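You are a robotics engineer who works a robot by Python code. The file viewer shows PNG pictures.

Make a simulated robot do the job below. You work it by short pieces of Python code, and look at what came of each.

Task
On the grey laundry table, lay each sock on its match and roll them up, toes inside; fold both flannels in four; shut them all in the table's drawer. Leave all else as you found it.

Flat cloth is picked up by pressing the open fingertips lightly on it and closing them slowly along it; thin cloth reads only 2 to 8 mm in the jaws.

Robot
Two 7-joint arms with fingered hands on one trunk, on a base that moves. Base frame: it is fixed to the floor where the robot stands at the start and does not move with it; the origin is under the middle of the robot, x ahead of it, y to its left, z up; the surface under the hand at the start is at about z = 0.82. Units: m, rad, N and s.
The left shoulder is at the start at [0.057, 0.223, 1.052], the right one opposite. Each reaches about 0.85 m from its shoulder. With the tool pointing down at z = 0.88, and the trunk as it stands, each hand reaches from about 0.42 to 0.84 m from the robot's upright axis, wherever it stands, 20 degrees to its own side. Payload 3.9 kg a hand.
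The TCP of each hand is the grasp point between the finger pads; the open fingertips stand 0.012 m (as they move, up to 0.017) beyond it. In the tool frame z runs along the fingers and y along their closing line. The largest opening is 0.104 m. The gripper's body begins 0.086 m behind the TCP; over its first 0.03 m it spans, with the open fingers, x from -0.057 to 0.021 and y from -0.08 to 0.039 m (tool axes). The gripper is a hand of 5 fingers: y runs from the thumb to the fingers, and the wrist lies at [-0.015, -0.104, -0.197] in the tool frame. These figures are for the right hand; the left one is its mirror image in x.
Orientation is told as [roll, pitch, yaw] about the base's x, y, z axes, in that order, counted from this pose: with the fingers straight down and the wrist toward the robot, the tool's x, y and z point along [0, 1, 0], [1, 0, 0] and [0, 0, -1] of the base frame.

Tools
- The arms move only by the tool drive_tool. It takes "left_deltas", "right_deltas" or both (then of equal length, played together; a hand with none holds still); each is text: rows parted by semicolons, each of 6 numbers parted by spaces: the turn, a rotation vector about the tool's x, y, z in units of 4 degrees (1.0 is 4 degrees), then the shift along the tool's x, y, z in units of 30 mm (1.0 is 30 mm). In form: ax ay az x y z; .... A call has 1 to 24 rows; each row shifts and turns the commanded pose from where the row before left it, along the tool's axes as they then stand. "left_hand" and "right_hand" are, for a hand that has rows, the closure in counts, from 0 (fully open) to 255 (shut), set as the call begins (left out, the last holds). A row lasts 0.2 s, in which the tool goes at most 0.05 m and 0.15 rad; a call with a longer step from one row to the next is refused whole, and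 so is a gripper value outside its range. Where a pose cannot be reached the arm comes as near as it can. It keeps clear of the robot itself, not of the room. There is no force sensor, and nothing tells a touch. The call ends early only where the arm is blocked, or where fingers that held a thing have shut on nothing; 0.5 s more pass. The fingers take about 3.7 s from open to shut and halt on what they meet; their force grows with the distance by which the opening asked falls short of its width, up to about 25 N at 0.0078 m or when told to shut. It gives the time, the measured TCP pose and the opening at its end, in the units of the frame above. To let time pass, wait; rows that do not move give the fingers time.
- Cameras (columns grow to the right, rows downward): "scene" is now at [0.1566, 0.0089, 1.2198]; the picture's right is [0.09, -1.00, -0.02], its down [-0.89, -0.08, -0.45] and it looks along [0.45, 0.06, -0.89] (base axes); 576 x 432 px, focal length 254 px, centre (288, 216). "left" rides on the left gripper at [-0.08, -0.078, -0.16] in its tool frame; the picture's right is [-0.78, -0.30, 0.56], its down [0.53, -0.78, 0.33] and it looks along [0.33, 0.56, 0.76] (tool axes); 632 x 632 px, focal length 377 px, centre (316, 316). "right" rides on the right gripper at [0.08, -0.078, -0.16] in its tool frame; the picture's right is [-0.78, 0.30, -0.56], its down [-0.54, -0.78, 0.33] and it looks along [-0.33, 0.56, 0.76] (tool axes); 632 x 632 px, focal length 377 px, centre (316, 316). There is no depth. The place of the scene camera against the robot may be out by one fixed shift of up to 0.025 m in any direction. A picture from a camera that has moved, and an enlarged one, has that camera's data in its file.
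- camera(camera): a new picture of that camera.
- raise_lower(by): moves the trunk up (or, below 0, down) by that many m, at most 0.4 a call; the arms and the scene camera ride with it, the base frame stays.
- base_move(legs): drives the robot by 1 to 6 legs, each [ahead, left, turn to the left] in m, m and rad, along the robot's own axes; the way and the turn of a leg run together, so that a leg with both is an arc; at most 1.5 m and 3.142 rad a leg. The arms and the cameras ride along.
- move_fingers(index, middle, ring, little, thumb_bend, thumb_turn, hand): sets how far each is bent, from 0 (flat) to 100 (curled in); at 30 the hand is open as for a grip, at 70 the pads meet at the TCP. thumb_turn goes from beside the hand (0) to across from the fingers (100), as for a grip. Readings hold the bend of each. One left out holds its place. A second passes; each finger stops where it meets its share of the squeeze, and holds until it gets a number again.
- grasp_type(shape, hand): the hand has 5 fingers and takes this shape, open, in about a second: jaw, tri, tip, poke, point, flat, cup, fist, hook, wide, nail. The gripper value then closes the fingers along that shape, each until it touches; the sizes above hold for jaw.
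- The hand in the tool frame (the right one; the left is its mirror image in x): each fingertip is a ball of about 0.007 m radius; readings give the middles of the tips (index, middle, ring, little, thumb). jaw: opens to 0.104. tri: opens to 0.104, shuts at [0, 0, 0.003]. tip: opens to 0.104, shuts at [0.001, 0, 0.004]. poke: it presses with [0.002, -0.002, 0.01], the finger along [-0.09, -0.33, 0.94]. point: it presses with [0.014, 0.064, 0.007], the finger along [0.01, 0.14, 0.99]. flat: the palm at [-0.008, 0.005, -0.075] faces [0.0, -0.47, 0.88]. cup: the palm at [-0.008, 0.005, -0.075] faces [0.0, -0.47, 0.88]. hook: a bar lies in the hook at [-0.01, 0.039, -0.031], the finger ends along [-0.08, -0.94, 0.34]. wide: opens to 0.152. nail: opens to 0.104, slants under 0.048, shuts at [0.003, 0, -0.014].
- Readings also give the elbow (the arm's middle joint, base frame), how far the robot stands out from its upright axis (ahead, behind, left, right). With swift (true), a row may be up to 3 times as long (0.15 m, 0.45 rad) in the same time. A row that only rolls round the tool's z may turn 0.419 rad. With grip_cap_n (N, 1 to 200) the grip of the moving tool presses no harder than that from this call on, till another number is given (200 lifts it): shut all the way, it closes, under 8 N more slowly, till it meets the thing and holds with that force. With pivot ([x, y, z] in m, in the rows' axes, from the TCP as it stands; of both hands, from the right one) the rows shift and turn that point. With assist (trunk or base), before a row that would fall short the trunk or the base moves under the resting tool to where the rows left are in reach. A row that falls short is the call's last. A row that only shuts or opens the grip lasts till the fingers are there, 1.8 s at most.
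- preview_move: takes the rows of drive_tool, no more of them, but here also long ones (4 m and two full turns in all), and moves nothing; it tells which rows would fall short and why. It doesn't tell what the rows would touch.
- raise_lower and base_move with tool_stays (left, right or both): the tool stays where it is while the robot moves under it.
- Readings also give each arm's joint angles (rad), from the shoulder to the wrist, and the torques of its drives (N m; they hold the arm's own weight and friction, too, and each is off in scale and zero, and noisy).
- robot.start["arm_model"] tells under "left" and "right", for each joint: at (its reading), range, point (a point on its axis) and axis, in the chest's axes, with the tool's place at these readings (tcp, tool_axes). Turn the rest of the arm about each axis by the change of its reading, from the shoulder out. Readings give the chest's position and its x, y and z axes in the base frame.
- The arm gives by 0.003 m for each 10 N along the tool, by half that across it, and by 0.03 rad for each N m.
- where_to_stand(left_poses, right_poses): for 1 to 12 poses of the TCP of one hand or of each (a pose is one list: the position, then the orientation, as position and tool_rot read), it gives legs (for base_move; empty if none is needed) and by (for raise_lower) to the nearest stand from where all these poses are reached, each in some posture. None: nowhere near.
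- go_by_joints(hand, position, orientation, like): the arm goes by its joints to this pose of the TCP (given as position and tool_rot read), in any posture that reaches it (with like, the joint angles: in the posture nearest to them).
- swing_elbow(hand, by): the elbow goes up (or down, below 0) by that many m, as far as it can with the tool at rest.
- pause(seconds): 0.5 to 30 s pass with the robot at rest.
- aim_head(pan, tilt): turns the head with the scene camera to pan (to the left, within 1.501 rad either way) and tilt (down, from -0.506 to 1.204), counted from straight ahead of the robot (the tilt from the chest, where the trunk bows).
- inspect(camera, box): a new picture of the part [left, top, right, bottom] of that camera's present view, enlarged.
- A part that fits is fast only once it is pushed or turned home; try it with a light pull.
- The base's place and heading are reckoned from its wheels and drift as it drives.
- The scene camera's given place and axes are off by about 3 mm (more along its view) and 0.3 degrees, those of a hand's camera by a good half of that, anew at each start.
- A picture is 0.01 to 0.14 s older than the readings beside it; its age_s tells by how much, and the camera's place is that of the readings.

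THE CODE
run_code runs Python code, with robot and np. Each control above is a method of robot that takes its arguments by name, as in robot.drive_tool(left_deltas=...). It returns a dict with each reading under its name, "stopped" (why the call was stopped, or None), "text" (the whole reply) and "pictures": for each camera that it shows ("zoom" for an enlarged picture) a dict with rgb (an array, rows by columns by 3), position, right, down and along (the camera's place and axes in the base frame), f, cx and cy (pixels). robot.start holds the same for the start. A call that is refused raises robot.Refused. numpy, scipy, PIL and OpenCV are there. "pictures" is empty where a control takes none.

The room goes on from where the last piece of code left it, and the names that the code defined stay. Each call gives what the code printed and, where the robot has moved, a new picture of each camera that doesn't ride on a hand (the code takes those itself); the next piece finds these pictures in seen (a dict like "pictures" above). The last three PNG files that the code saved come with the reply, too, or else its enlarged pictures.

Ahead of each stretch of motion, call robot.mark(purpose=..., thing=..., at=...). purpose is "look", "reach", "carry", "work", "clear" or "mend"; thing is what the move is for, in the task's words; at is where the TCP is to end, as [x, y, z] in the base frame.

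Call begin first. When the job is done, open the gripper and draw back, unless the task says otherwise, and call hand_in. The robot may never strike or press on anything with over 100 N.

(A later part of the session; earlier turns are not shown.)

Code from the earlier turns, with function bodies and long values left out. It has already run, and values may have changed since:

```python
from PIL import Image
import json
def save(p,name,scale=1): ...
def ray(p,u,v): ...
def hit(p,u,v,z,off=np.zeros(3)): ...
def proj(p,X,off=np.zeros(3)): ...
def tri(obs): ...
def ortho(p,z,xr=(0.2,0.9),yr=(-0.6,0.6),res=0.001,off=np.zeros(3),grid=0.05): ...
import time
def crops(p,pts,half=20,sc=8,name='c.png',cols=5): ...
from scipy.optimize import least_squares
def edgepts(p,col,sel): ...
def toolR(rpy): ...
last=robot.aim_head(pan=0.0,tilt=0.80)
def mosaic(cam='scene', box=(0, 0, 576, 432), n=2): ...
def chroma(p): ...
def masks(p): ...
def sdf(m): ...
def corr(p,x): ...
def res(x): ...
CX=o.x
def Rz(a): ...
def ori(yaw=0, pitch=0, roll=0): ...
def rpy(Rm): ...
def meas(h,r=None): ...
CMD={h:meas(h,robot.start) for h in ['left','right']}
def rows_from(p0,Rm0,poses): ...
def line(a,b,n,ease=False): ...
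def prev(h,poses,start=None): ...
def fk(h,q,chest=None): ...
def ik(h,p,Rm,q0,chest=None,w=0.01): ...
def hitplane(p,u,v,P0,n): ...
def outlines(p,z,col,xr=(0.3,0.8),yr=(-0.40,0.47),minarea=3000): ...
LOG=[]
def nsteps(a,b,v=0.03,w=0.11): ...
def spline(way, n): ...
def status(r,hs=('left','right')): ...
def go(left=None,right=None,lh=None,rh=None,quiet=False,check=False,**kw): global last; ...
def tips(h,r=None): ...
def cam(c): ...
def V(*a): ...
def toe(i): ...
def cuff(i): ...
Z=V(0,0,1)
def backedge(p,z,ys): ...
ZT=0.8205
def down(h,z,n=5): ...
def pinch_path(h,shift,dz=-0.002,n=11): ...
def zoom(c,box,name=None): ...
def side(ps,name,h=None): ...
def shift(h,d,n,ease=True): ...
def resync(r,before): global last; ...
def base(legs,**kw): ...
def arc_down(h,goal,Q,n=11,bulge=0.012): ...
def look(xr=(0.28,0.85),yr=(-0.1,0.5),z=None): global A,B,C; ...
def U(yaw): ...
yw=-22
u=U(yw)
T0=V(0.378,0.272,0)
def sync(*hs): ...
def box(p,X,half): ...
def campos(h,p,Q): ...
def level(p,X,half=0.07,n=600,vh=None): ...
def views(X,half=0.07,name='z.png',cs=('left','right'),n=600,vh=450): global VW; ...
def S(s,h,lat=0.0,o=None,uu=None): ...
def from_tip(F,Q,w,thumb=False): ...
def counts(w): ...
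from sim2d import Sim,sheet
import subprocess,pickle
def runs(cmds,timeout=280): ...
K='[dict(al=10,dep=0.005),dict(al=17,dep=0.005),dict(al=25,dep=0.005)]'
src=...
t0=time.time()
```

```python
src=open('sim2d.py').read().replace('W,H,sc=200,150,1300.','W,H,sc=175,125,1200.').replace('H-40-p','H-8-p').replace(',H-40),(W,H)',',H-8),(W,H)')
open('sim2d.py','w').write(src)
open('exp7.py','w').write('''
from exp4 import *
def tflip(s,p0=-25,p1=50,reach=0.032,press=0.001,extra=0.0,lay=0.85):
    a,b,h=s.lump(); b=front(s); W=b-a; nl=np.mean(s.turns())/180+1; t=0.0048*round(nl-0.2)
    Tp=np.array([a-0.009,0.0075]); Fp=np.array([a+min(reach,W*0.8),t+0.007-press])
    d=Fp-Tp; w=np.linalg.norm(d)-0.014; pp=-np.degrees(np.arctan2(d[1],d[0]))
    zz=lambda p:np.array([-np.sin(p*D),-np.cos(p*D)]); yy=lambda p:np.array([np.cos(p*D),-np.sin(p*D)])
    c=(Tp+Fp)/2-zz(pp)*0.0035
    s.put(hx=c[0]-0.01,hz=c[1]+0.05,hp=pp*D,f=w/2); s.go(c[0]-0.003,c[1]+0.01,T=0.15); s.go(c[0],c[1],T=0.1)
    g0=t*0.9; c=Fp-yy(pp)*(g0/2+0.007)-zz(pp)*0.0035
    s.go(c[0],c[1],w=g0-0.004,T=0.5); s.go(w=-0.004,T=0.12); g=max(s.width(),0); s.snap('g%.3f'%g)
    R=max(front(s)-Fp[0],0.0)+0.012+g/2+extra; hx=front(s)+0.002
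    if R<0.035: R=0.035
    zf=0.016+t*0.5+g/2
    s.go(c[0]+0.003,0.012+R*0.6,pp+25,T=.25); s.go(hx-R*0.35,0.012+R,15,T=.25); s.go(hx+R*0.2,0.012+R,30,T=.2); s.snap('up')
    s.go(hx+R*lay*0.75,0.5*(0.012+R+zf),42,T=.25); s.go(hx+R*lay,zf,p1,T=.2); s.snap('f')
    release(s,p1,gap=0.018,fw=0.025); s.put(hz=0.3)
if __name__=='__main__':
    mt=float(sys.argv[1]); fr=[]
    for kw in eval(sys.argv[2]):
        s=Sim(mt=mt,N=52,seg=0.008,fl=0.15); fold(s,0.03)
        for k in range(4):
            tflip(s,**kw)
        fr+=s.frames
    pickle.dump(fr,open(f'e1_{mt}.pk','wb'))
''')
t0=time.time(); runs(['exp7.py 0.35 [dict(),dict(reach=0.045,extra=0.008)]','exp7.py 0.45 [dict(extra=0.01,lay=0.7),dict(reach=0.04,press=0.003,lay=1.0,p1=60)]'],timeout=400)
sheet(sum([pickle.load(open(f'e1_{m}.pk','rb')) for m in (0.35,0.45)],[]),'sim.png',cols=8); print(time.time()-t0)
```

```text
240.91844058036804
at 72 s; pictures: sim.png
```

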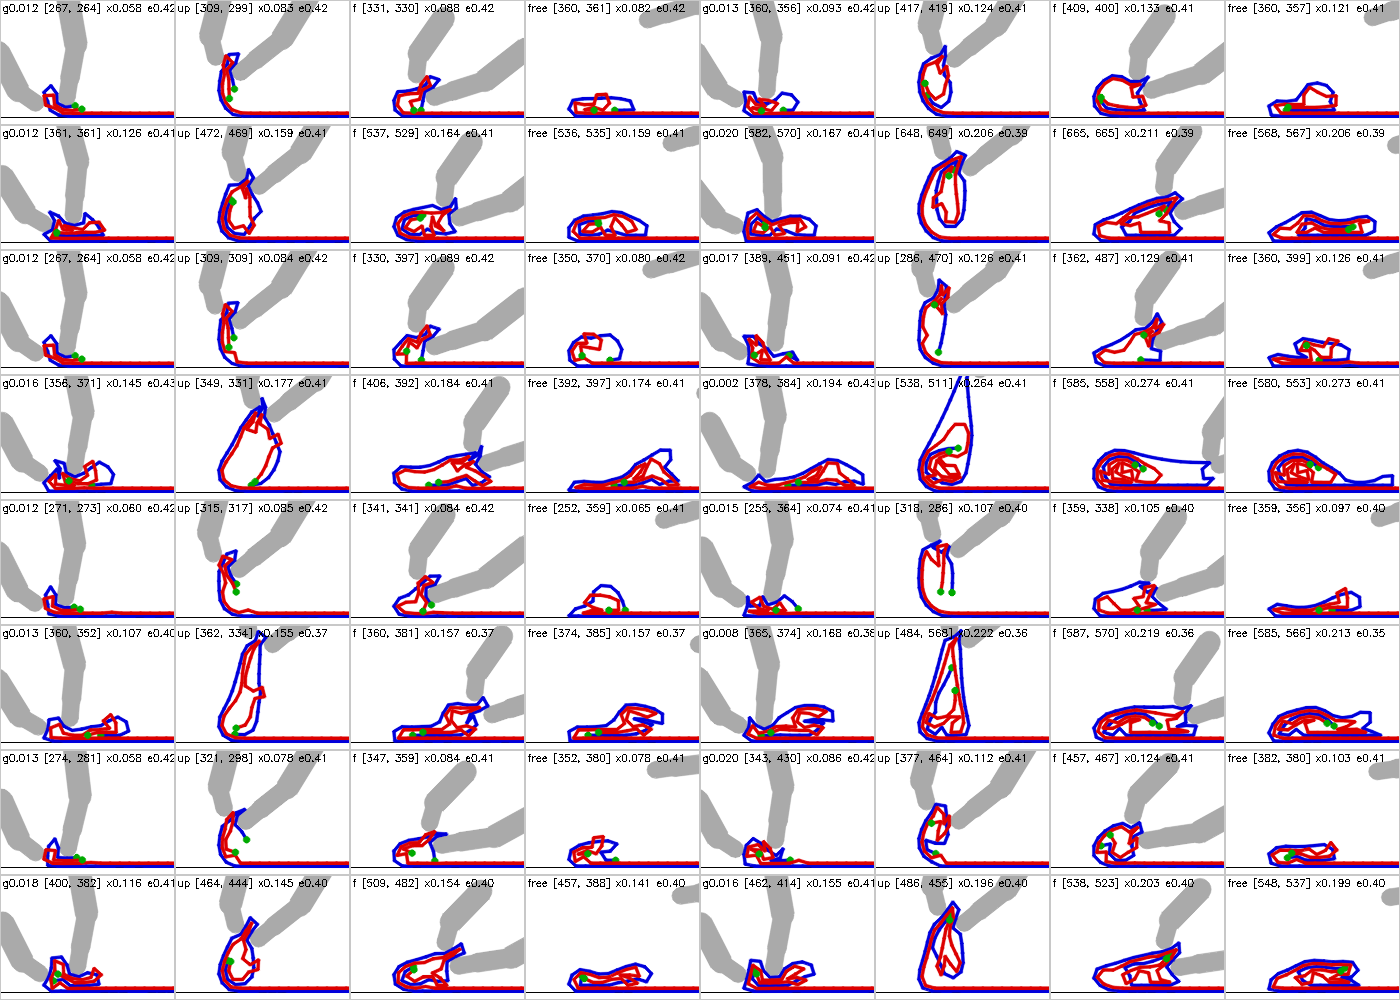

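```python
def sl(X):
    d=np.array(X)-T0; return np.round([d[0]*u[0]+d[1]*u[1],-d[0]*u[1]+d[1]*u[0],X[2]-ZT],3)
a,b=VW['left'],VW['right']
for nm,pa,pb in [('low spike R',(200,177),(150,290)),('low spike L',(313,136),(153,235)),('ridge R',(185,252),(312,253)),('top ridge R',(263,365),(487,210)),('top fold R',(218,328),(370,292))]:
    X,e=tri([ray(a,*pa),ray(b,*pb)]); print(nm,sl(X),np.round(e,4))
print([sl(t) for t in tips('left')])
sync('left')
robot.mark(purpose='mend',thing='toe of the top blue sock',at=list(S(0.075,0.02,0.01)))
Q=CMD['left'][1]
go(line(CMD['left'],(CMD['left'][0]+Q[:,1]*0.023,Q),12),lh=255)
views(S(0.11,0.02),half=0.09)
```

```text
low spike R [ 0.055 -0.012  0.002] [0.0002 0.0002]
low spike L [0.056 0.032 0.   ] [0. 0.]
ridge R [ 0.098 -0.036  0.023] [0.0005 0.0005]
top ridge R [ 0.145 -0.038  0.033] [0. 0.]
top fold R [ 0.115 -0.036  0.009] [0.0008 0.0008]
[array([ 0.155, -0.004,  0.014]), array([0.155, 0.013, 0.011]), array([0.157, 0.028, 0.016]), array([0.168, 0.044, 0.023]), array([0.116, 0.001, 0.078])]
left pos [0.5149 0.2191 0.8482] err mm [-2.5  1.6 -0.8] rot err deg 0.88 rpy [  1.1  59.2 -20.8] w 0.0 bend [69.0, 71.0, 72.0, 72.0, 70.0, 100.0] q [1.735, -0.099, -1.635, 0.574, 1.73, -1.906, 0.309] tq [21.32, -0.38, 3.57, -1.0, 0.17, -0.32, 0.12]
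at 76 s; pictures: scene, z.png
```

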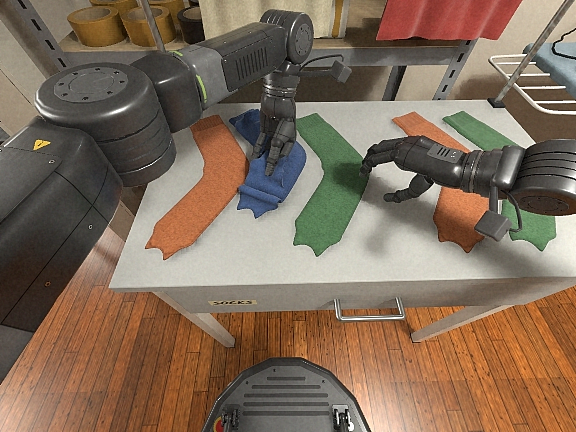

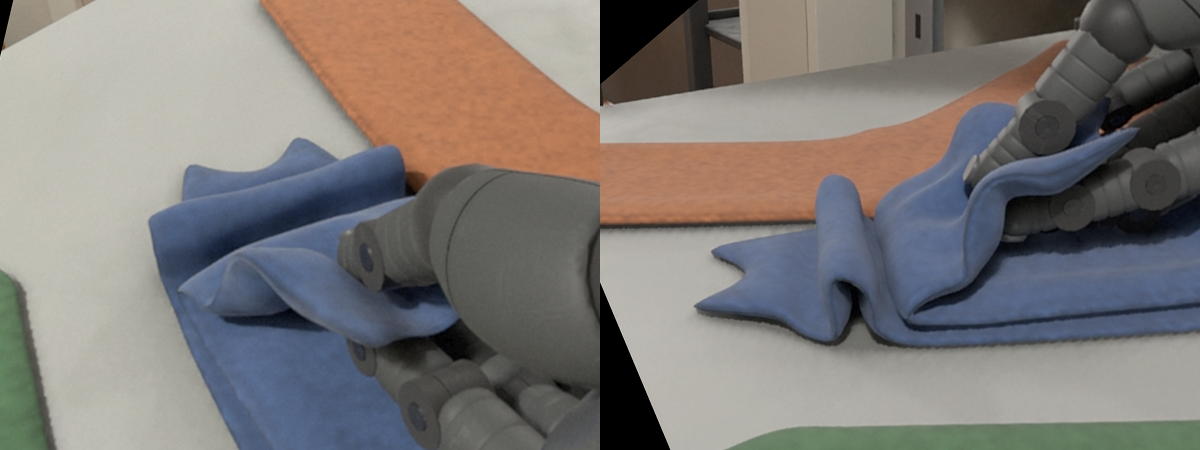

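```python
def opening(h,w0,w1,n,pose_of,lag=0.25):
    return [pose_of(i/n,w0+np.sign(w1-w0)*min(abs(w1-w0),max(0,0.028*(0.2*i-lag)))) for i in range(1,n+1)]
P=spline([CMD['left'],(S(0.125,0.050,0.004),ori(yw,35)),(S(0.098,0.050,0.006),ori(yw,5)),(S(0.080,0.036,0.007),ori(yw,-20))],15)
go(P,check=True,quiet=True)
# open while the fingertips go on backward over the toe
P=line(CMD['left'],(S(0.058,0.040,0.007),ori(yw,-2)),9)
go(P,lh=counts(0.05))
print([sl(t) for t in tips('left')])
views(S(0.08,0.02),half=0.08)
```

```text
left pos [0.4324 0.2575 0.8616] err mm [-2.   0.7  1.1] rot err deg 0.92 rpy [ -0.1  -1.1 -22. ] w 0.0496 bend [51.0, 51.0, 50.0, 51.0, 51.0, 100.0] q [1.796, 0.716, -1.616, 2.274, 0.97, -1.299, 1.271] tq [14.77, -1.17, 6.25, -1.36, -0.7, 0.21, 0.04]
[array([0.088, 0.002, 0.038]), array([0.088, 0.018, 0.038]), array([0.089, 0.035, 0.041]), array([0.089, 0.05 , 0.054]), array([0.021, 0.007, 0.037])]
at 82 s; pictures: scene, z.png
```

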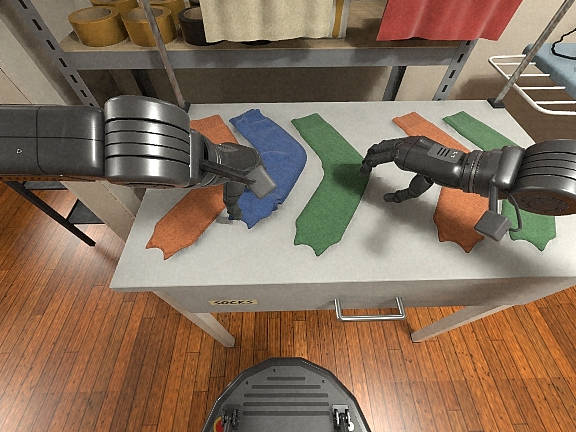

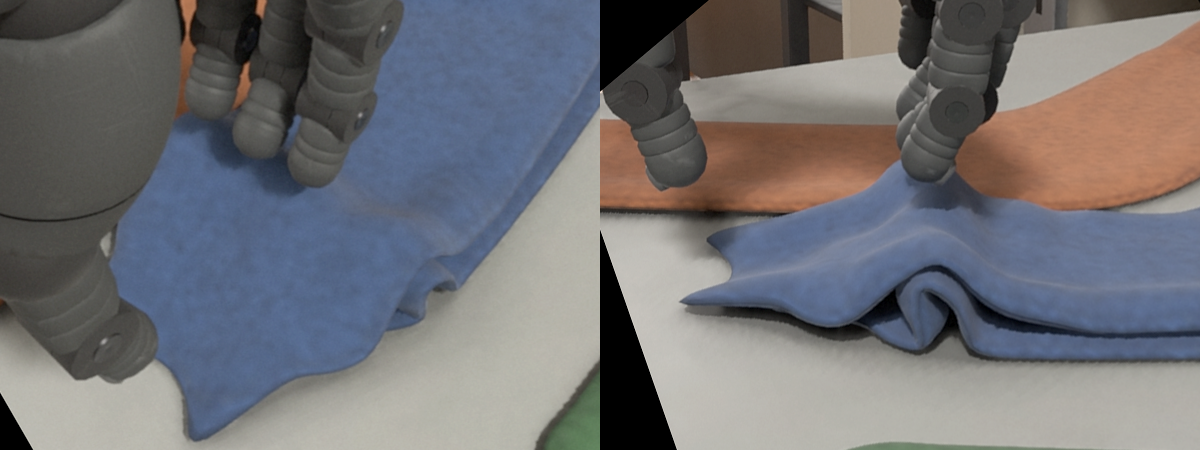

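```python
a,b=VW['left'],VW['right']
X,e=tri([ray(a,197,438),ray(b,82,300)]); print('top spike R',sl(X),e)
X,e=tri([ray(a,388,330),ray(b,258,326)]); print('low shoulder?',sl(X),e)
sync('left'); Q=ori(yw,9); w=last['left_width']
def FT(s,h,lat=0.002): return (from_tip(S(s,h,lat),Q,w),Q)
P=spline([CMD['left'],FT(0.060,0.028),FT(0.050,0.0085)],6)+line(FT(0.050,0.0085),FT(0.074,0.0105),4,True)
go(P,check=True)
views(S(0.08,0.02),half=0.08)
```

```text
top spike R [ 0.022 -0.009  0.004] [np.float64(2.160959873087451e-05), np.float64(2.1609598730919772e-05)]
low shoulder? [ 0.069 -0.034  0.009] [np.float64(0.00236924985800102), np.float64(0.0023692498580013144)]
left pos [0.4182 0.2574 0.8391] err mm [-0.5 -0.3 -0.3] rot err deg 0.17 rpy [  0.    9.2 -22. ] w 0.0499 bend [51.0, 51.0, 50.0, 51.0, 51.0, 100.0] q [1.791, 0.658, -1.635, 2.189, 1.134, -1.328, 1.21] tq [14.57, -0.25, 6.17, -1.35, -0.55, 0.32, 0.03]
at 85 s; pictures: scene, z.png
```

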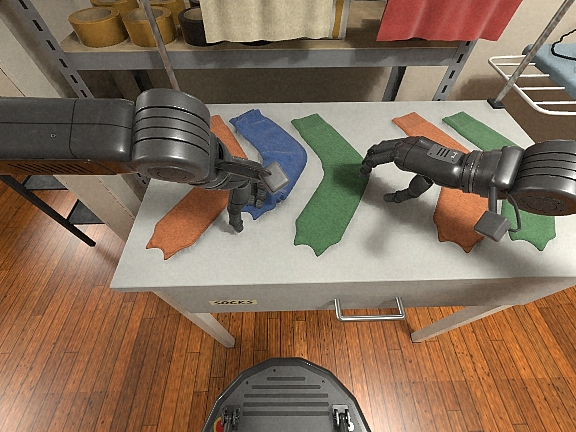

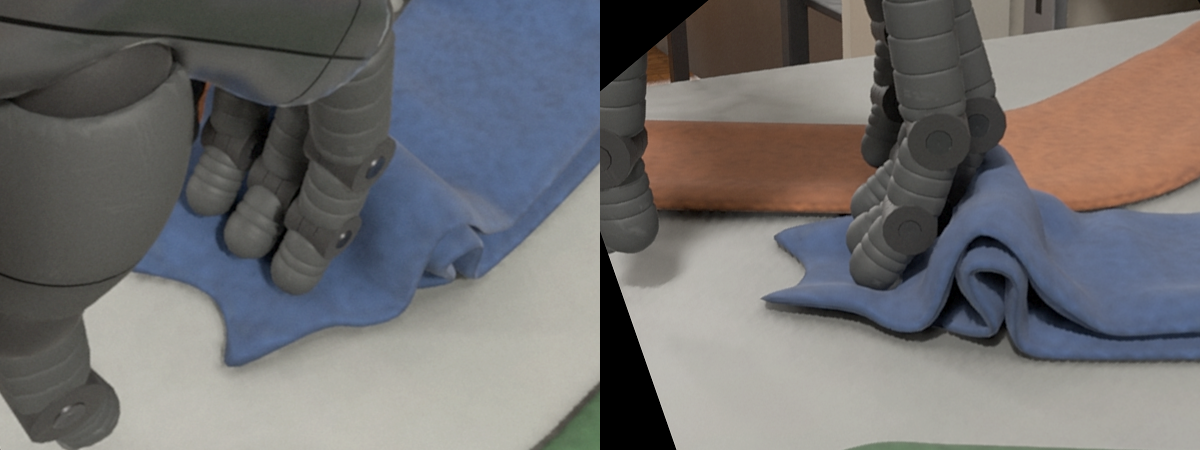

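```python
Q=ori(yw,3)
P=[FT(0.075,0.016),FT(0.083,0.0165),FT(0.089,0.014),FT(0.089,0.0095),FT(0.088,0.009)]
P[0]=(from_tip(S(0.075,0.016,0.002),ori(yw,6),w),ori(yw,6))
P+=line(P[-1],FT(0.036,0.009),8,True)
go(P)
views(S(0.07,0.02),half=0.08)
```

```text
left pos [0.3837 0.2712 0.836 ] err mm [ 0.8 -1.   1.3] rot err deg 0.59 rpy [ -0.4   2.6 -22.1] w 0.0499 bend [51.0, 50.0, 50.0, 51.0, 51.0, 100.0] q [1.758, 0.756, -1.66, 2.403, 0.944, -1.34, 1.351] tq [11.25, -0.62, 3.87, -0.77, 0.05, 0.04, 0.0]
at 88 s; pictures: scene, z.png
```

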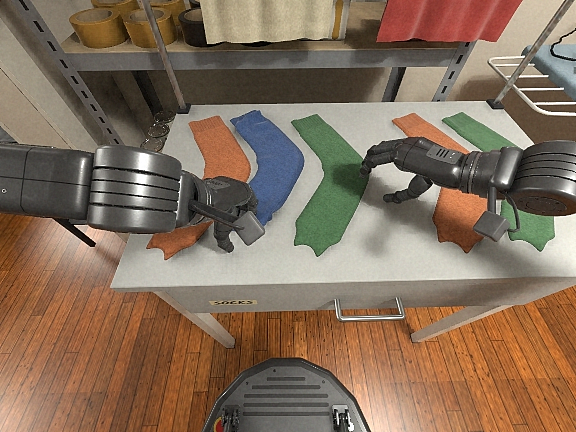

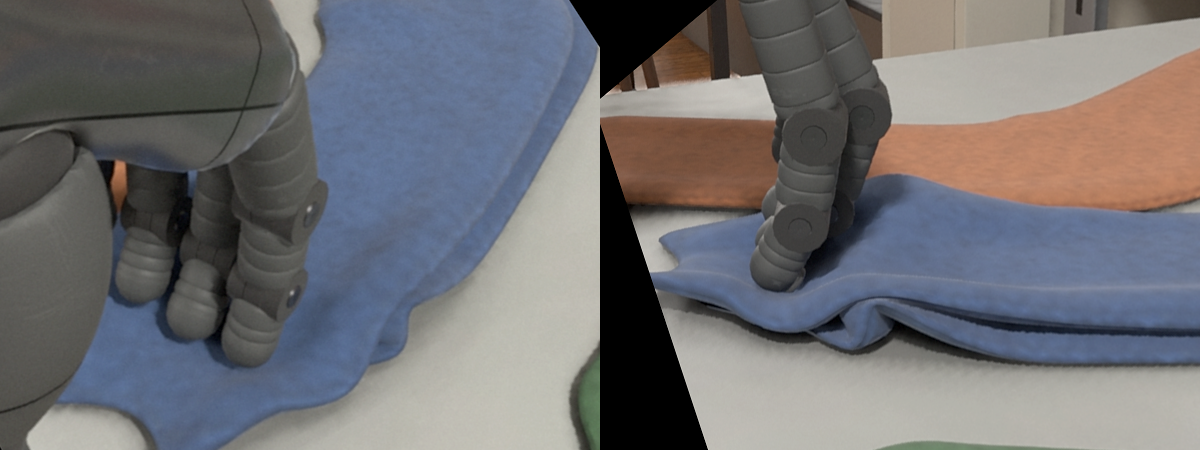

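```python
a,b=VW['left'],VW['right']
print('notch',sl(hit(a,125,405,0.825)),'ruck',sl(tri([ray(a,410,305),ray(b,277,300)])[0]))
sync('left'); robot.mark(purpose='work',thing='blue socks, rolling',at=list(S(0.15,0.025)))
Q=ori(yw,-3.2); la=0.004
P=spline([CMD['left'],(S(0.020,0.032,la),ori(yw,0)),(S(0.041,0.028,la),Q),(S(0.043,0.0115,la),Q)],7)
go(P,lh=counts(0.066),quiet=True)
go(pinch_path('left',u*0.028,dz=0.0,n=13),lh=255)
P=spline([CMD['left'],(S(0.080,0.034,la),ori(yw,15)),(S(0.105,0.046,la),ori(yw,38)),(S(0.132,0.040,la),ori(yw,54)),(S(0.150,0.025,la),ori(yw,58))],17)
go(P,check=True)
print([sl(t) for t in tips('left')])
views(S(0.125,0.02),half=0.08)
```

```text
notch [0.009 0.014 0.004] ruck [ 0.063 -0.036  0.016]
left pos [0.4449 0.2499 0.8338] err mm [-0.4  0.8  1.8] rot err deg 0.46 rpy [  0.4  -3.  -22. ] w 0.0001 bend [70.0, 71.0, 72.0, 45.0, 68.0, 100.0] q [1.733, 0.686, -1.665, 2.238, 0.836, -1.262, 1.3] tq [11.32, -0.39, 3.54, -0.35, 0.12, 0.05, 0.05]
left pos [0.5174 0.2203 0.8466] err mm [-1.2  0.8  1.1] rot err deg 1.16 rpy [  2.   58.2 -19.9] w 0.0 bend [69.0, 71.0, 72.0, 52.0, 68.0, 100.0] q [1.742, -0.098, -1.66, 0.576, 1.744, -1.883, 0.309] tq [16.18, -0.66, 1.71, -1.57, -0.32, 1.06, -0.05]
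[array([ 0.148, -0.002,  0.02 ]), array([0.146, 0.014, 0.022]), array([0.148, 0.031, 0.028]), array([0.172, 0.047, 0.007]), array([0.138, 0.004, 0.034])]
at 97 s; pictures: scene, z.png
```

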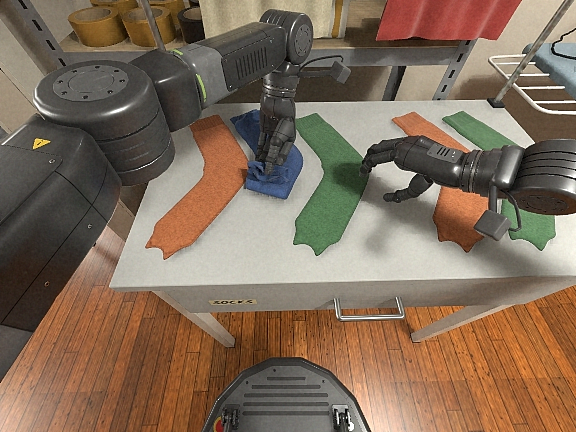

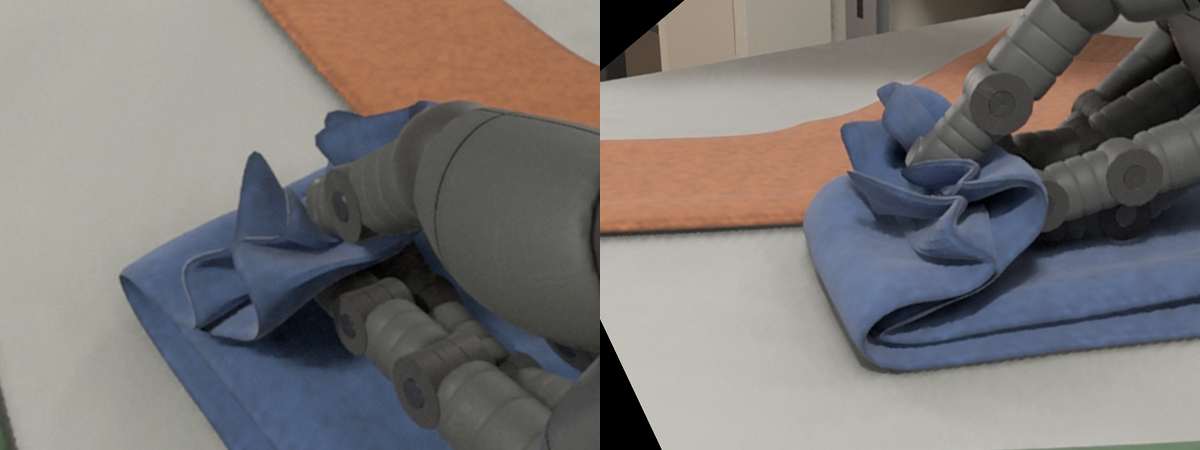

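```python
def thumb_release(h,Tend,p0,p1,W,yaw,n=12,bump=0.005,w0=0.0,yaw1=None):
    T0_=tips(h)[4]; P=[]
    for i in range(1,n+1):
        t=i/n; w=min(W,w0+max(0,0.028*(0.2*i-0.15)))
        Q=ori(yaw if yaw1 is None else yaw+(yaw1-yaw)*t,p0+(p1-p0)*min(1,i/(n-1)))
        k=max(0,(t-0.6)/0.4); T=T0_+(Tend-T0_)*V(t,t,k)+Z*bump*min(1,t*5)*(1-k)
        P.append((from_tip(T,Q,w,thumb=True),Q))
    return P
P=thumb_release('left',S(0.143,0.021,0.004),58,4,0.045,yw)
go(P,lh=counts(0.045),check=True)
print([sl(t) for t in tips('left')])
views(S(0.135,0.02),half=0.08)
```

```text
left pos [0.5383 0.211  0.8397] err mm [-1.3 -0.  -3.2] rot err deg 0.75 rpy [  0.4   4.6 -21.7] w 0.0449 bend [52.0, 53.0, 53.0, 53.0, 53.0, 100.0] q [1.813, 0.454, -1.688, 1.744, 1.141, -1.152, 1.026] tq [18.11, -0.98, 7.19, -1.61, -0.47, 0.4, 0.04]
[array([ 0.201, -0.003,  0.012]), array([0.202, 0.015, 0.013]), array([0.202, 0.03 , 0.017]), array([0.204, 0.046, 0.029]), array([0.141, 0.004, 0.018])]
at 101 s; pictures: scene, z.png
```

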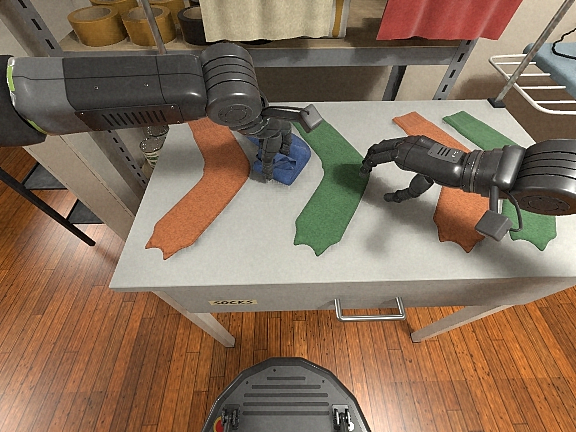

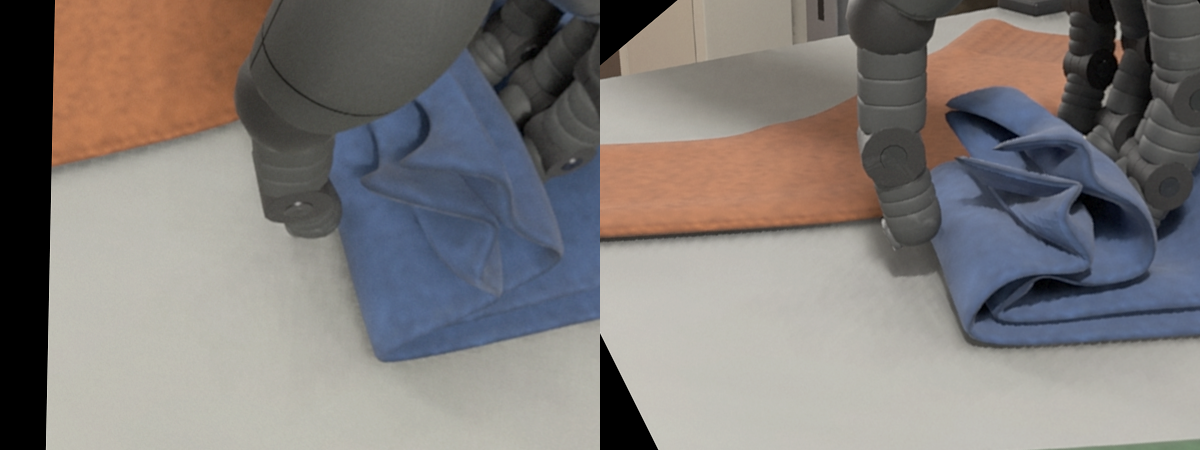

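```python
def truecmd(h):
    t=robot.preview_move(**{h+'_deltas':'0 0 0 0 0 0'})['text']
    l=[x for x in t.split('\n') if x.startswith(h+' fingertips')][0]
    W=np.array(json.loads(l[l.index('[['):])); Tl=np.array(last[h+'_fingertips'])
    return (W-(CMD[h][0]+Tl@CMD[h][1].T)).mean(0)
print(truecmd('left'),truecmd('right'))
A=cam('left');B=cam('right');C=corr(mosaic(),CX)
Image.fromarray(np.hstack([ortho(p,0.826,xr=(0.45,0.85),yr=(0.05,0.42),res=0.0008,grid=0.025) for p in (A,C,B)])).save('o.png')
a,b=VW['left'],VW['right']
for nm,pa,pb in [('rear R',(385,360),(378,343)),('front R',(560,258),(555,262)),('spike',(365,180),(357,158))]:
    X,e=tri([ray(a,*pa),ray(b,*pb)]); print(nm,sl(X),X.round(3),np.round(e,4))
```

```text
[-0.0017757   0.00075732 -0.00258052] [-0.0004152   0.00192753 -0.00101481]
rear R [ 0.146 -0.038  0.002] [0.499 0.183 0.823] [0.0001 0.0001]
front R [ 0.196 -0.031  0.016] [0.548 0.17  0.837] [0.0013 0.0013]
spike [ 0.15  -0.002  0.039] [0.517 0.213 0.859] [0.0006 0.0006]
at 101 s; pictures: scene, o.png
```

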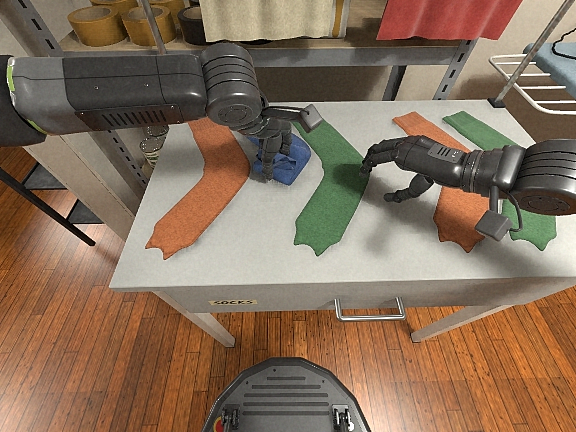

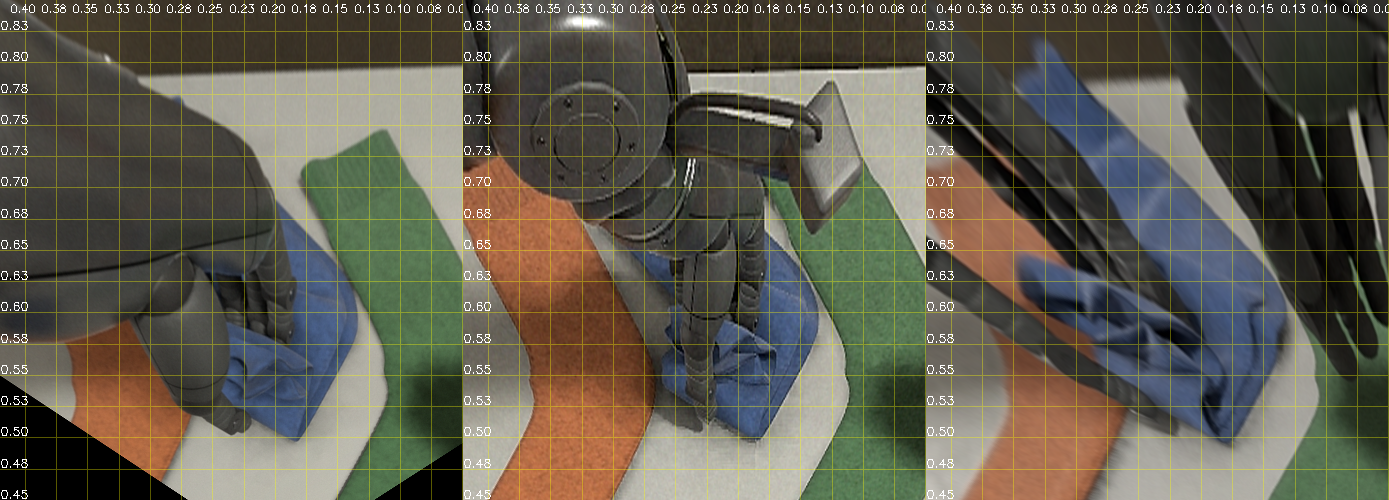

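```python
def fixcmd(h):
    CMD[h]=(CMD[h][0]+truecmd(h),CMD[h][1])
CMD['left']=(CMD['left'][0],meas('left')[1]); fixcmd('left')
def grip_pose(Tp,Fp,yaw):
    d=Fp-Tp; L_=np.linalg.norm(d); pt=-np.degrees(np.arcsin(d[2]/L_)); Q=ori(yaw,pt)
    return (Tp+Fp)/2-Q[:,2]*0.0035,Q,L_-0.014,pt
Tp=S(0.137,0.0072,0.003); Fp=S(0.180,0.0215,0.003)
c,Q,w,pt=grip_pose(Tp,Fp,yw); print(w,pt)
P=spline([CMD['left'],(S(0.168,0.036,0.003),ori(yw,-8)),(c+Z*0.026+u*0.0,ori(yw,pt)),(c,Q)],9)
go(P,lh=counts(w),check=True)
print([sl(t) for t in tips('left')])
views(S(0.165,0.02),half=0.06,name='z0.png')
go(line(CMD['left'],(c+Q[:,1]*(w-0.008)/2,Q),7),lh=255)
print([sl(t) for t in tips('left')])
views(S(0.165,0.02),half=0.06)
```

```text
0.03131544990397871 -18.39496573135705
left pos [0.5248 0.216  0.8388] err mm [-0.3  0.2  0.6] rot err deg 0.24 rpy [ -0.1 -18.4 -22.2] w 0.0301 bend [58.0, 58.0, 58.0, 58.0, 58.0, 100.0] q [1.695, 0.613, -1.726, 2.075, 0.492, -1.091, 1.403] tq [14.73, -0.05, 5.79, -0.53, -0.74, 0.23, 0.04]
[array([ 0.18 , -0.003,  0.021]), array([0.18 , 0.014, 0.022]), array([0.179, 0.03 , 0.024]), array([0.177, 0.046, 0.038]), array([0.136, 0.003, 0.008])]
left pos [0.5358 0.2118 0.8418] err mm [ 0.5  0.1 -0. ] rot err deg 0.29 rpy [  0.  -18.2 -22.2] w 0.0 bend [68.0, 70.0, 71.0, 72.0, 67.0, 100.0] q [1.7, 0.593, -1.716, 2.032, 0.518, -1.075, 1.381] tq [15.92, -0.99, 6.69, -0.79, -0.67, 0.18, 0.06]
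[array([ 0.174, -0.003,  0.019]), array([0.175, 0.014, 0.02 ]), array([0.17 , 0.031, 0.02 ]), array([0.166, 0.045, 0.033]), array([0.157, 0.003, 0.013])]
at 105 s; pictures: scene, z0.png, z.png
```

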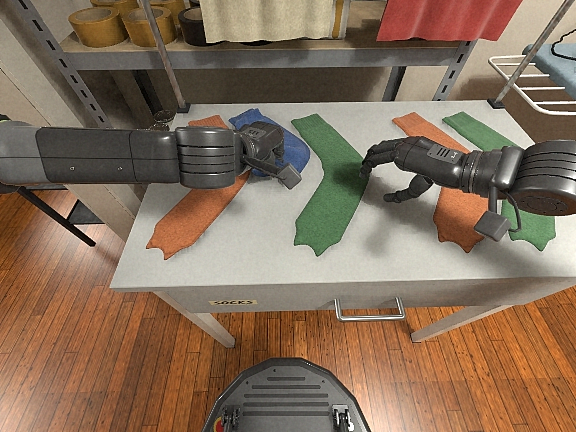

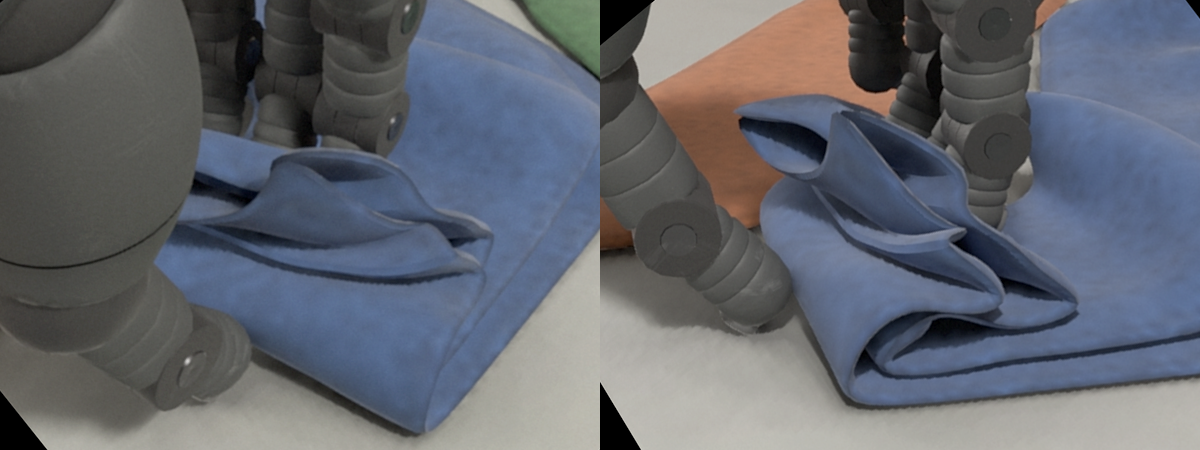

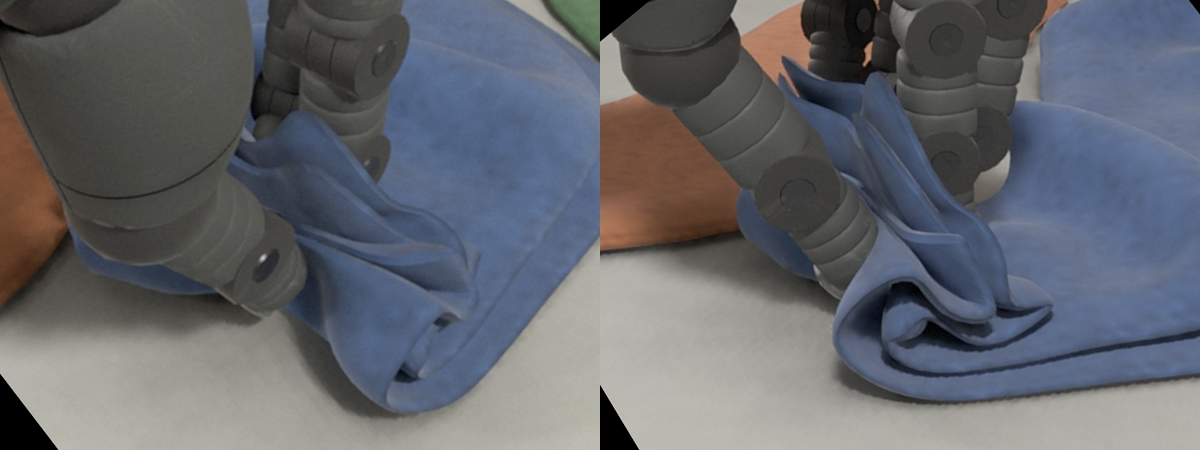

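```python
G=CMD['left'][0].copy()
def W_(dx,dy,h): return V(G[0]+dx,G[1]+dy,ZT+h)
P=spline([CMD['left'],(W_(-0.035,0,0.033),ori(-16,-6)),(W_(-0.072,-0.003,0.042),ori(-8,12)),(W_(-0.050,-0.003,0.050),ori(-2,35)),(W_(-0.012,-0.003,0.036),ori(0,54))],21)
go(P,check=True)
print(tips('left').round(3))
views(V(0.51,0.2,0.84),half=0.07)
```

```text
left pos [0.5233 0.2082 0.8559] err mm [-0.  -0.5 -0.6] rot err deg 0.36 rpy [-0.5 53.8 -0.4] w 0.0 bend [70.0, 70.0, 72.0, 72.0, 68.0, 100.0] q [1.733, 0.052, -1.541, 0.784, 1.751, -1.801, 0.754] tq [21.49, -0.22, 4.52, -0.45, 0.14, -0.06, 0.11]
[[0.521 0.202 0.851]
 [0.522 0.219 0.85 ]
 [0.523 0.235 0.856]
 [0.534 0.25  0.862]
 [0.512 0.208 0.865]]
at 111 s; pictures: scene, z.png
```

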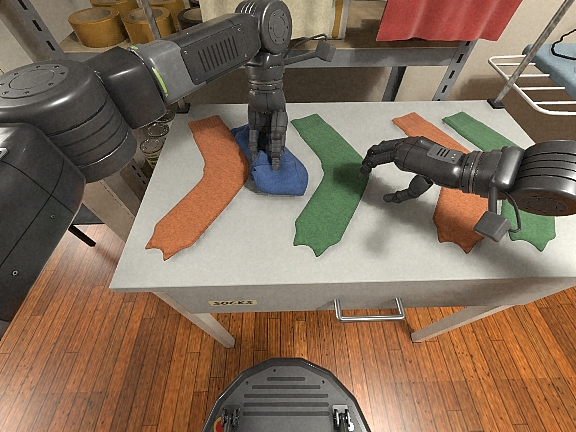

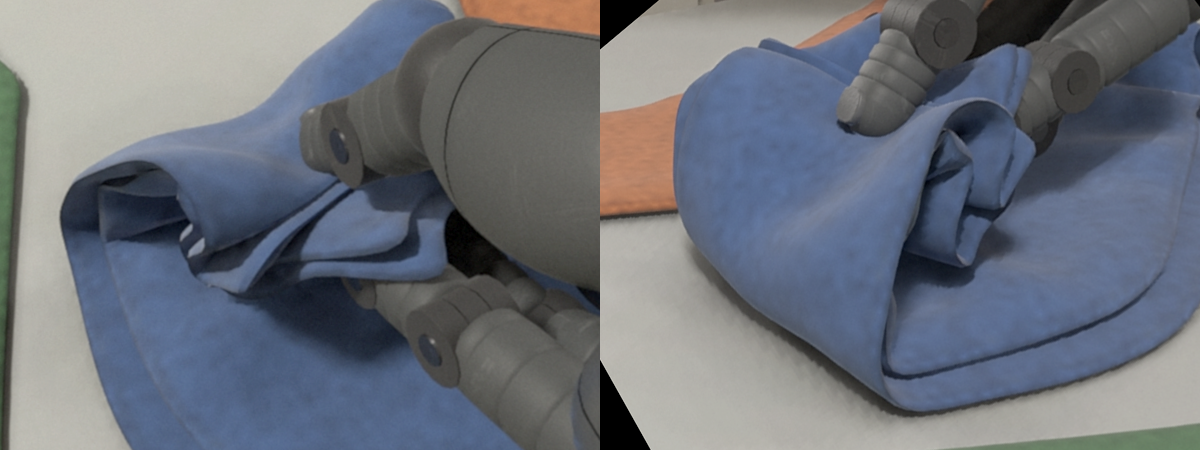

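```python
def release_path(h,p0,p1,W,yaw,dT,low=0.008,n=11,w0=0.0,yaw1=None,fmin=0.019):
    T0_=tips(h)[4]; P=[]; uu=U(yaw)
    for i in range(1,n+1):
        t=i/n; w=min(W,w0+max(0,0.028*(0.2*i-0.1)))
        pt=p0+(p1-p0)*max(0,(i-1)/(n-1)); Q=ori(yaw if yaw1 is None else yaw+(yaw1-yaw)*t,pt)
        T=T0_+np.array(dT)*t*t+uu*0.005*min(1,t*4)-Z*low*min(1,t*5)*(1-t*t)
        c=from_tip(T,Q,w,thumb=True); F=c+Q@V(0,w/2+0.007,0.004)
        if F[2]<ZT+fmin: c=c+Z*(ZT+fmin-F[2])
        P.append((c,Q))
    return P
go(release_path('left',54,0,0.035,0,[-0.005,0,0.004],w0=0.003),lh=counts(0.035),check=True)
print(tips('left').round(3))
views(V(0.51,0.2,0.84),half=0.07,cs=('left','right'))
def plan(xr=(0.40,0.76),yr=(0.05,0.40),z=0.826,cs=('left','scene','right'),name='o.png',res=0.0008):
    global PV
    PV={c:(corr(mosaic(),CX) if c=='scene' else cam(c)) for c in cs}
    Image.fromarray(np.hstack([ortho(PV[c],z,xr=xr,yr=yr,res=res,grid=0.05) for c in cs])).save(name)
plan(cs=('left','scene'))
```

```text
left pos [0.5369 0.2082 0.872 ] err mm [ 0.9  0.1 -0.4] rot err deg 0.54 rpy [-0.4 -0.2 -0.3] w 0.0374 bend [56.0, 57.0, 57.0, 57.0, 55.0, 100.0] q [1.883, 0.386, -1.696, 1.801, 1.038, -1.379, 1.494] tq [17.43, -0.43, 6.87, -2.0, -0.71, 0.2, 0.05]
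[[0.562 0.202 0.868]
 [0.562 0.219 0.868]
 [0.562 0.236 0.872]
 [0.564 0.25  0.884]
 [0.511 0.208 0.869]]
at 117 s; pictures: scene, z.png, o.png
```

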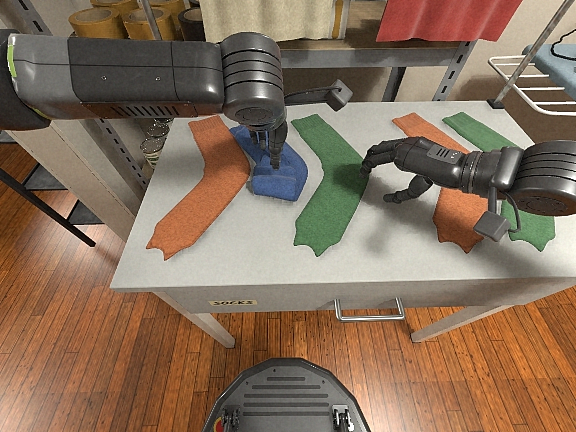

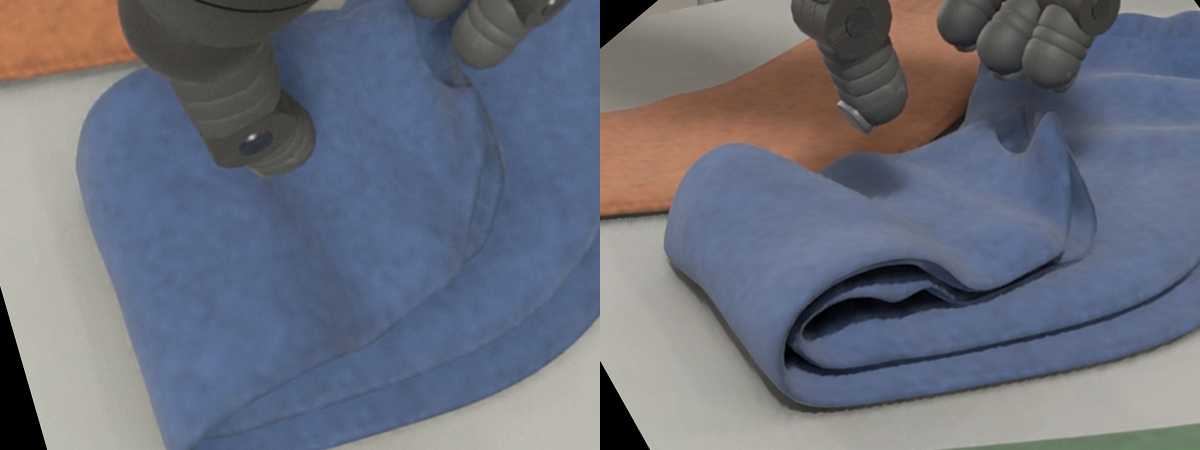

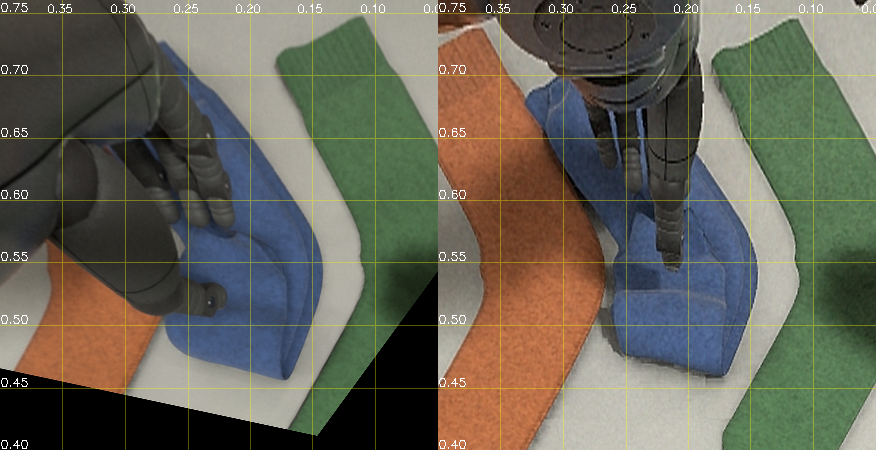

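```python
def jac(h,r,P):
    ch=(np.array(r['chest position']),np.array(r['chest axes']).T)
    _,_,pts,axs=fk(h,r[h+'_joint angles'],ch); return np.array([np.cross(a,P-p) for p,a in zip(pts,axs)]),pts,axs
# gravity model fitted on all readings of the left arm (robustly), then the residual gives the tip force
def feats(h,r):
    ch=(np.array(r['chest position']),np.array(r['chest axes']).T)
    P,Q,pts,axs=fk(h,r[h+'_joint angles'],ch)
    Ms=[P,pts[5],P+Q[:,1]*0.1,P+Q[:,0]*0.1,pts[3]]; lim=[7,7,7,7,3]
    return np.array([[np.cross(axs[j],m-pts[j])[2]*(j<l) for m,l in zip(Ms,lim)] for j in range(7)])
R_=[r for r in LOG if 'left_joint torques' in r]
Fm=np.array([feats('left',r) for r in R_]); Tq=np.array([r['left_joint torques'] for r in R_])
sg=np.array([1.2,0.8,0.6,0.5,0.12,0.12,0.05])
def rs(x): return ((np.einsum('njk,k->nj',Fm,x[:5])+x[5:]-Tq)/sg).ravel()
o=least_squares(rs,np.zeros(12),loss='cauchy'); Rz_=-(rs(o.x).reshape(-1,7))
for r,e in zip(R_,Rz_):
    P=tips('left',r)[:2].mean(0); J=jac('left',r,P)[0]
    F=np.linalg.lstsq(-J/sg[:,None],e,rcond=None)[0]
    if np.linalg.norm(F)>2.2: print(r['time_s'],'F s,lat,z',np.round([F@u,F@V(-u[1],u[0],0),F[2]],1),'res',np.linalg.norm(e+J@F/sg).round(1))
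```

```text
10.7 F s,lat,z [ 0.3 -0.3  3.1] res 0.7
19.9 F s,lat,z [ 0.  -0.4  2.4] res 1.0
45.5 F s,lat,z [ 0.1 -0.   4.9] res 0.7
56.8 F s,lat,z [-1.   0.2  2.9] res 1.3
59.8 F s,lat,z [0.2 0.6 2.9] res 1.0
65.7 F s,lat,z [-1.2 -0.1  2. ] res 1.1
72.0 F s,lat,z [-0.  -1.   9.6] res 1.5
87.6 F s,lat,z [0.7 0.1 4.7] res 0.8
89.4 F s,lat,z [-1.7  0.5  5.9] res 1.3
92.7 F s,lat,z [0.7 0.4 6.6] res 0.8
96.9 F s,lat,z [-0.5 -0.3 10.1] res 4.2
at 117 s; pictures: none, as the robot has not moved
```

```python
def H(x,y,h): return V(x,y,ZT+h)
CMD['left']=meas('left')
robot.mark(purpose='mend',thing='toes of the blue socks',at=[0.446,0.224,0.85])
Tp=H(0.538,0.219,0.0185); Fp=H(0.588,0.219,0.0142)
c,Q,w,pt=grip_pose(Tp,Fp,0); print(w,pt)
go(spline([CMD['left'],(c+Z*0.022,Q),(c,Q)],6),lh=counts(w),check=True,quiet=True)
go(line(CMD['left'],(c-Q[:,1]*(w-0.006)/2,Q),8),lh=255)
print(tips('left').round(3))
views(V(0.53,0.21,0.84),half=0.07)
```

```text
0.03618455937835854 4.915342887157965
left pos [0.548  0.2192 0.8416] err mm [-0.3  0.2 -0. ] rot err deg 0.3 rpy [0.3 4.9 0.1] w 0.0 bend [70.0, 71.0, 72.0, 72.0, 70.0, 100.0] q [1.84, 0.382, -1.716, 1.703, 1.096, -1.335, 1.408] tq [17.92, -0.2, 6.67, -1.5, -0.6, 0.18, 0.07]
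[[0.553 0.211 0.838]
 [0.551 0.23  0.837]
 [0.548 0.247 0.841]
 [0.551 0.262 0.854]
 [0.537 0.22  0.84 ]]
at 121 s; pictures: scene, z.png
```

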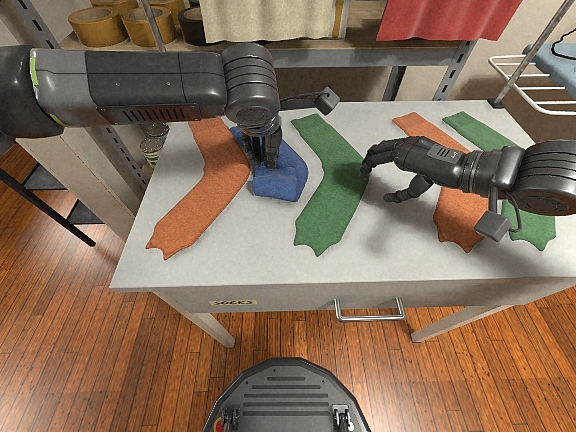

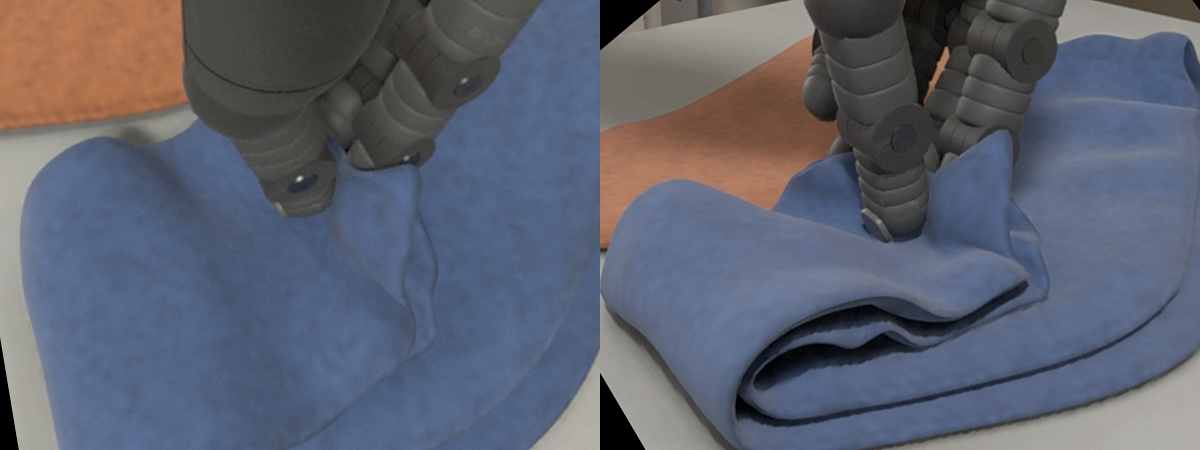

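```python
P=spline([CMD['left'],(H(0.530,0.219,0.045),ori(-4,18)),(H(0.492,0.222,0.047),ori(-10,30)),(H(0.466,0.224,0.030),ori(-15,32))],11)
go(P,check=True)
print(tips('left').round(3))
views(V(0.46,0.22,0.84),half=0.07)
```

```text
left pos [0.465  0.2238 0.8507] err mm [-1.  -0.2  0.2] rot err deg 0.32 rpy [  0.   32.3 -15. ] w 0.0 bend [68.0, 71.0, 72.0, 72.0, 70.0, 100.0] q [1.822, 0.365, -1.616, 1.602, 1.581, -1.506, 0.972] tq [18.03, -0.17, 6.41, -1.27, -0.19, 0.18, 0.02]
[[0.464 0.216 0.844]
 [0.466 0.232 0.845]
 [0.472 0.25  0.85 ]
 [0.484 0.263 0.86 ]
 [0.455 0.224 0.853]]
at 124 s; pictures: scene, z.png
```

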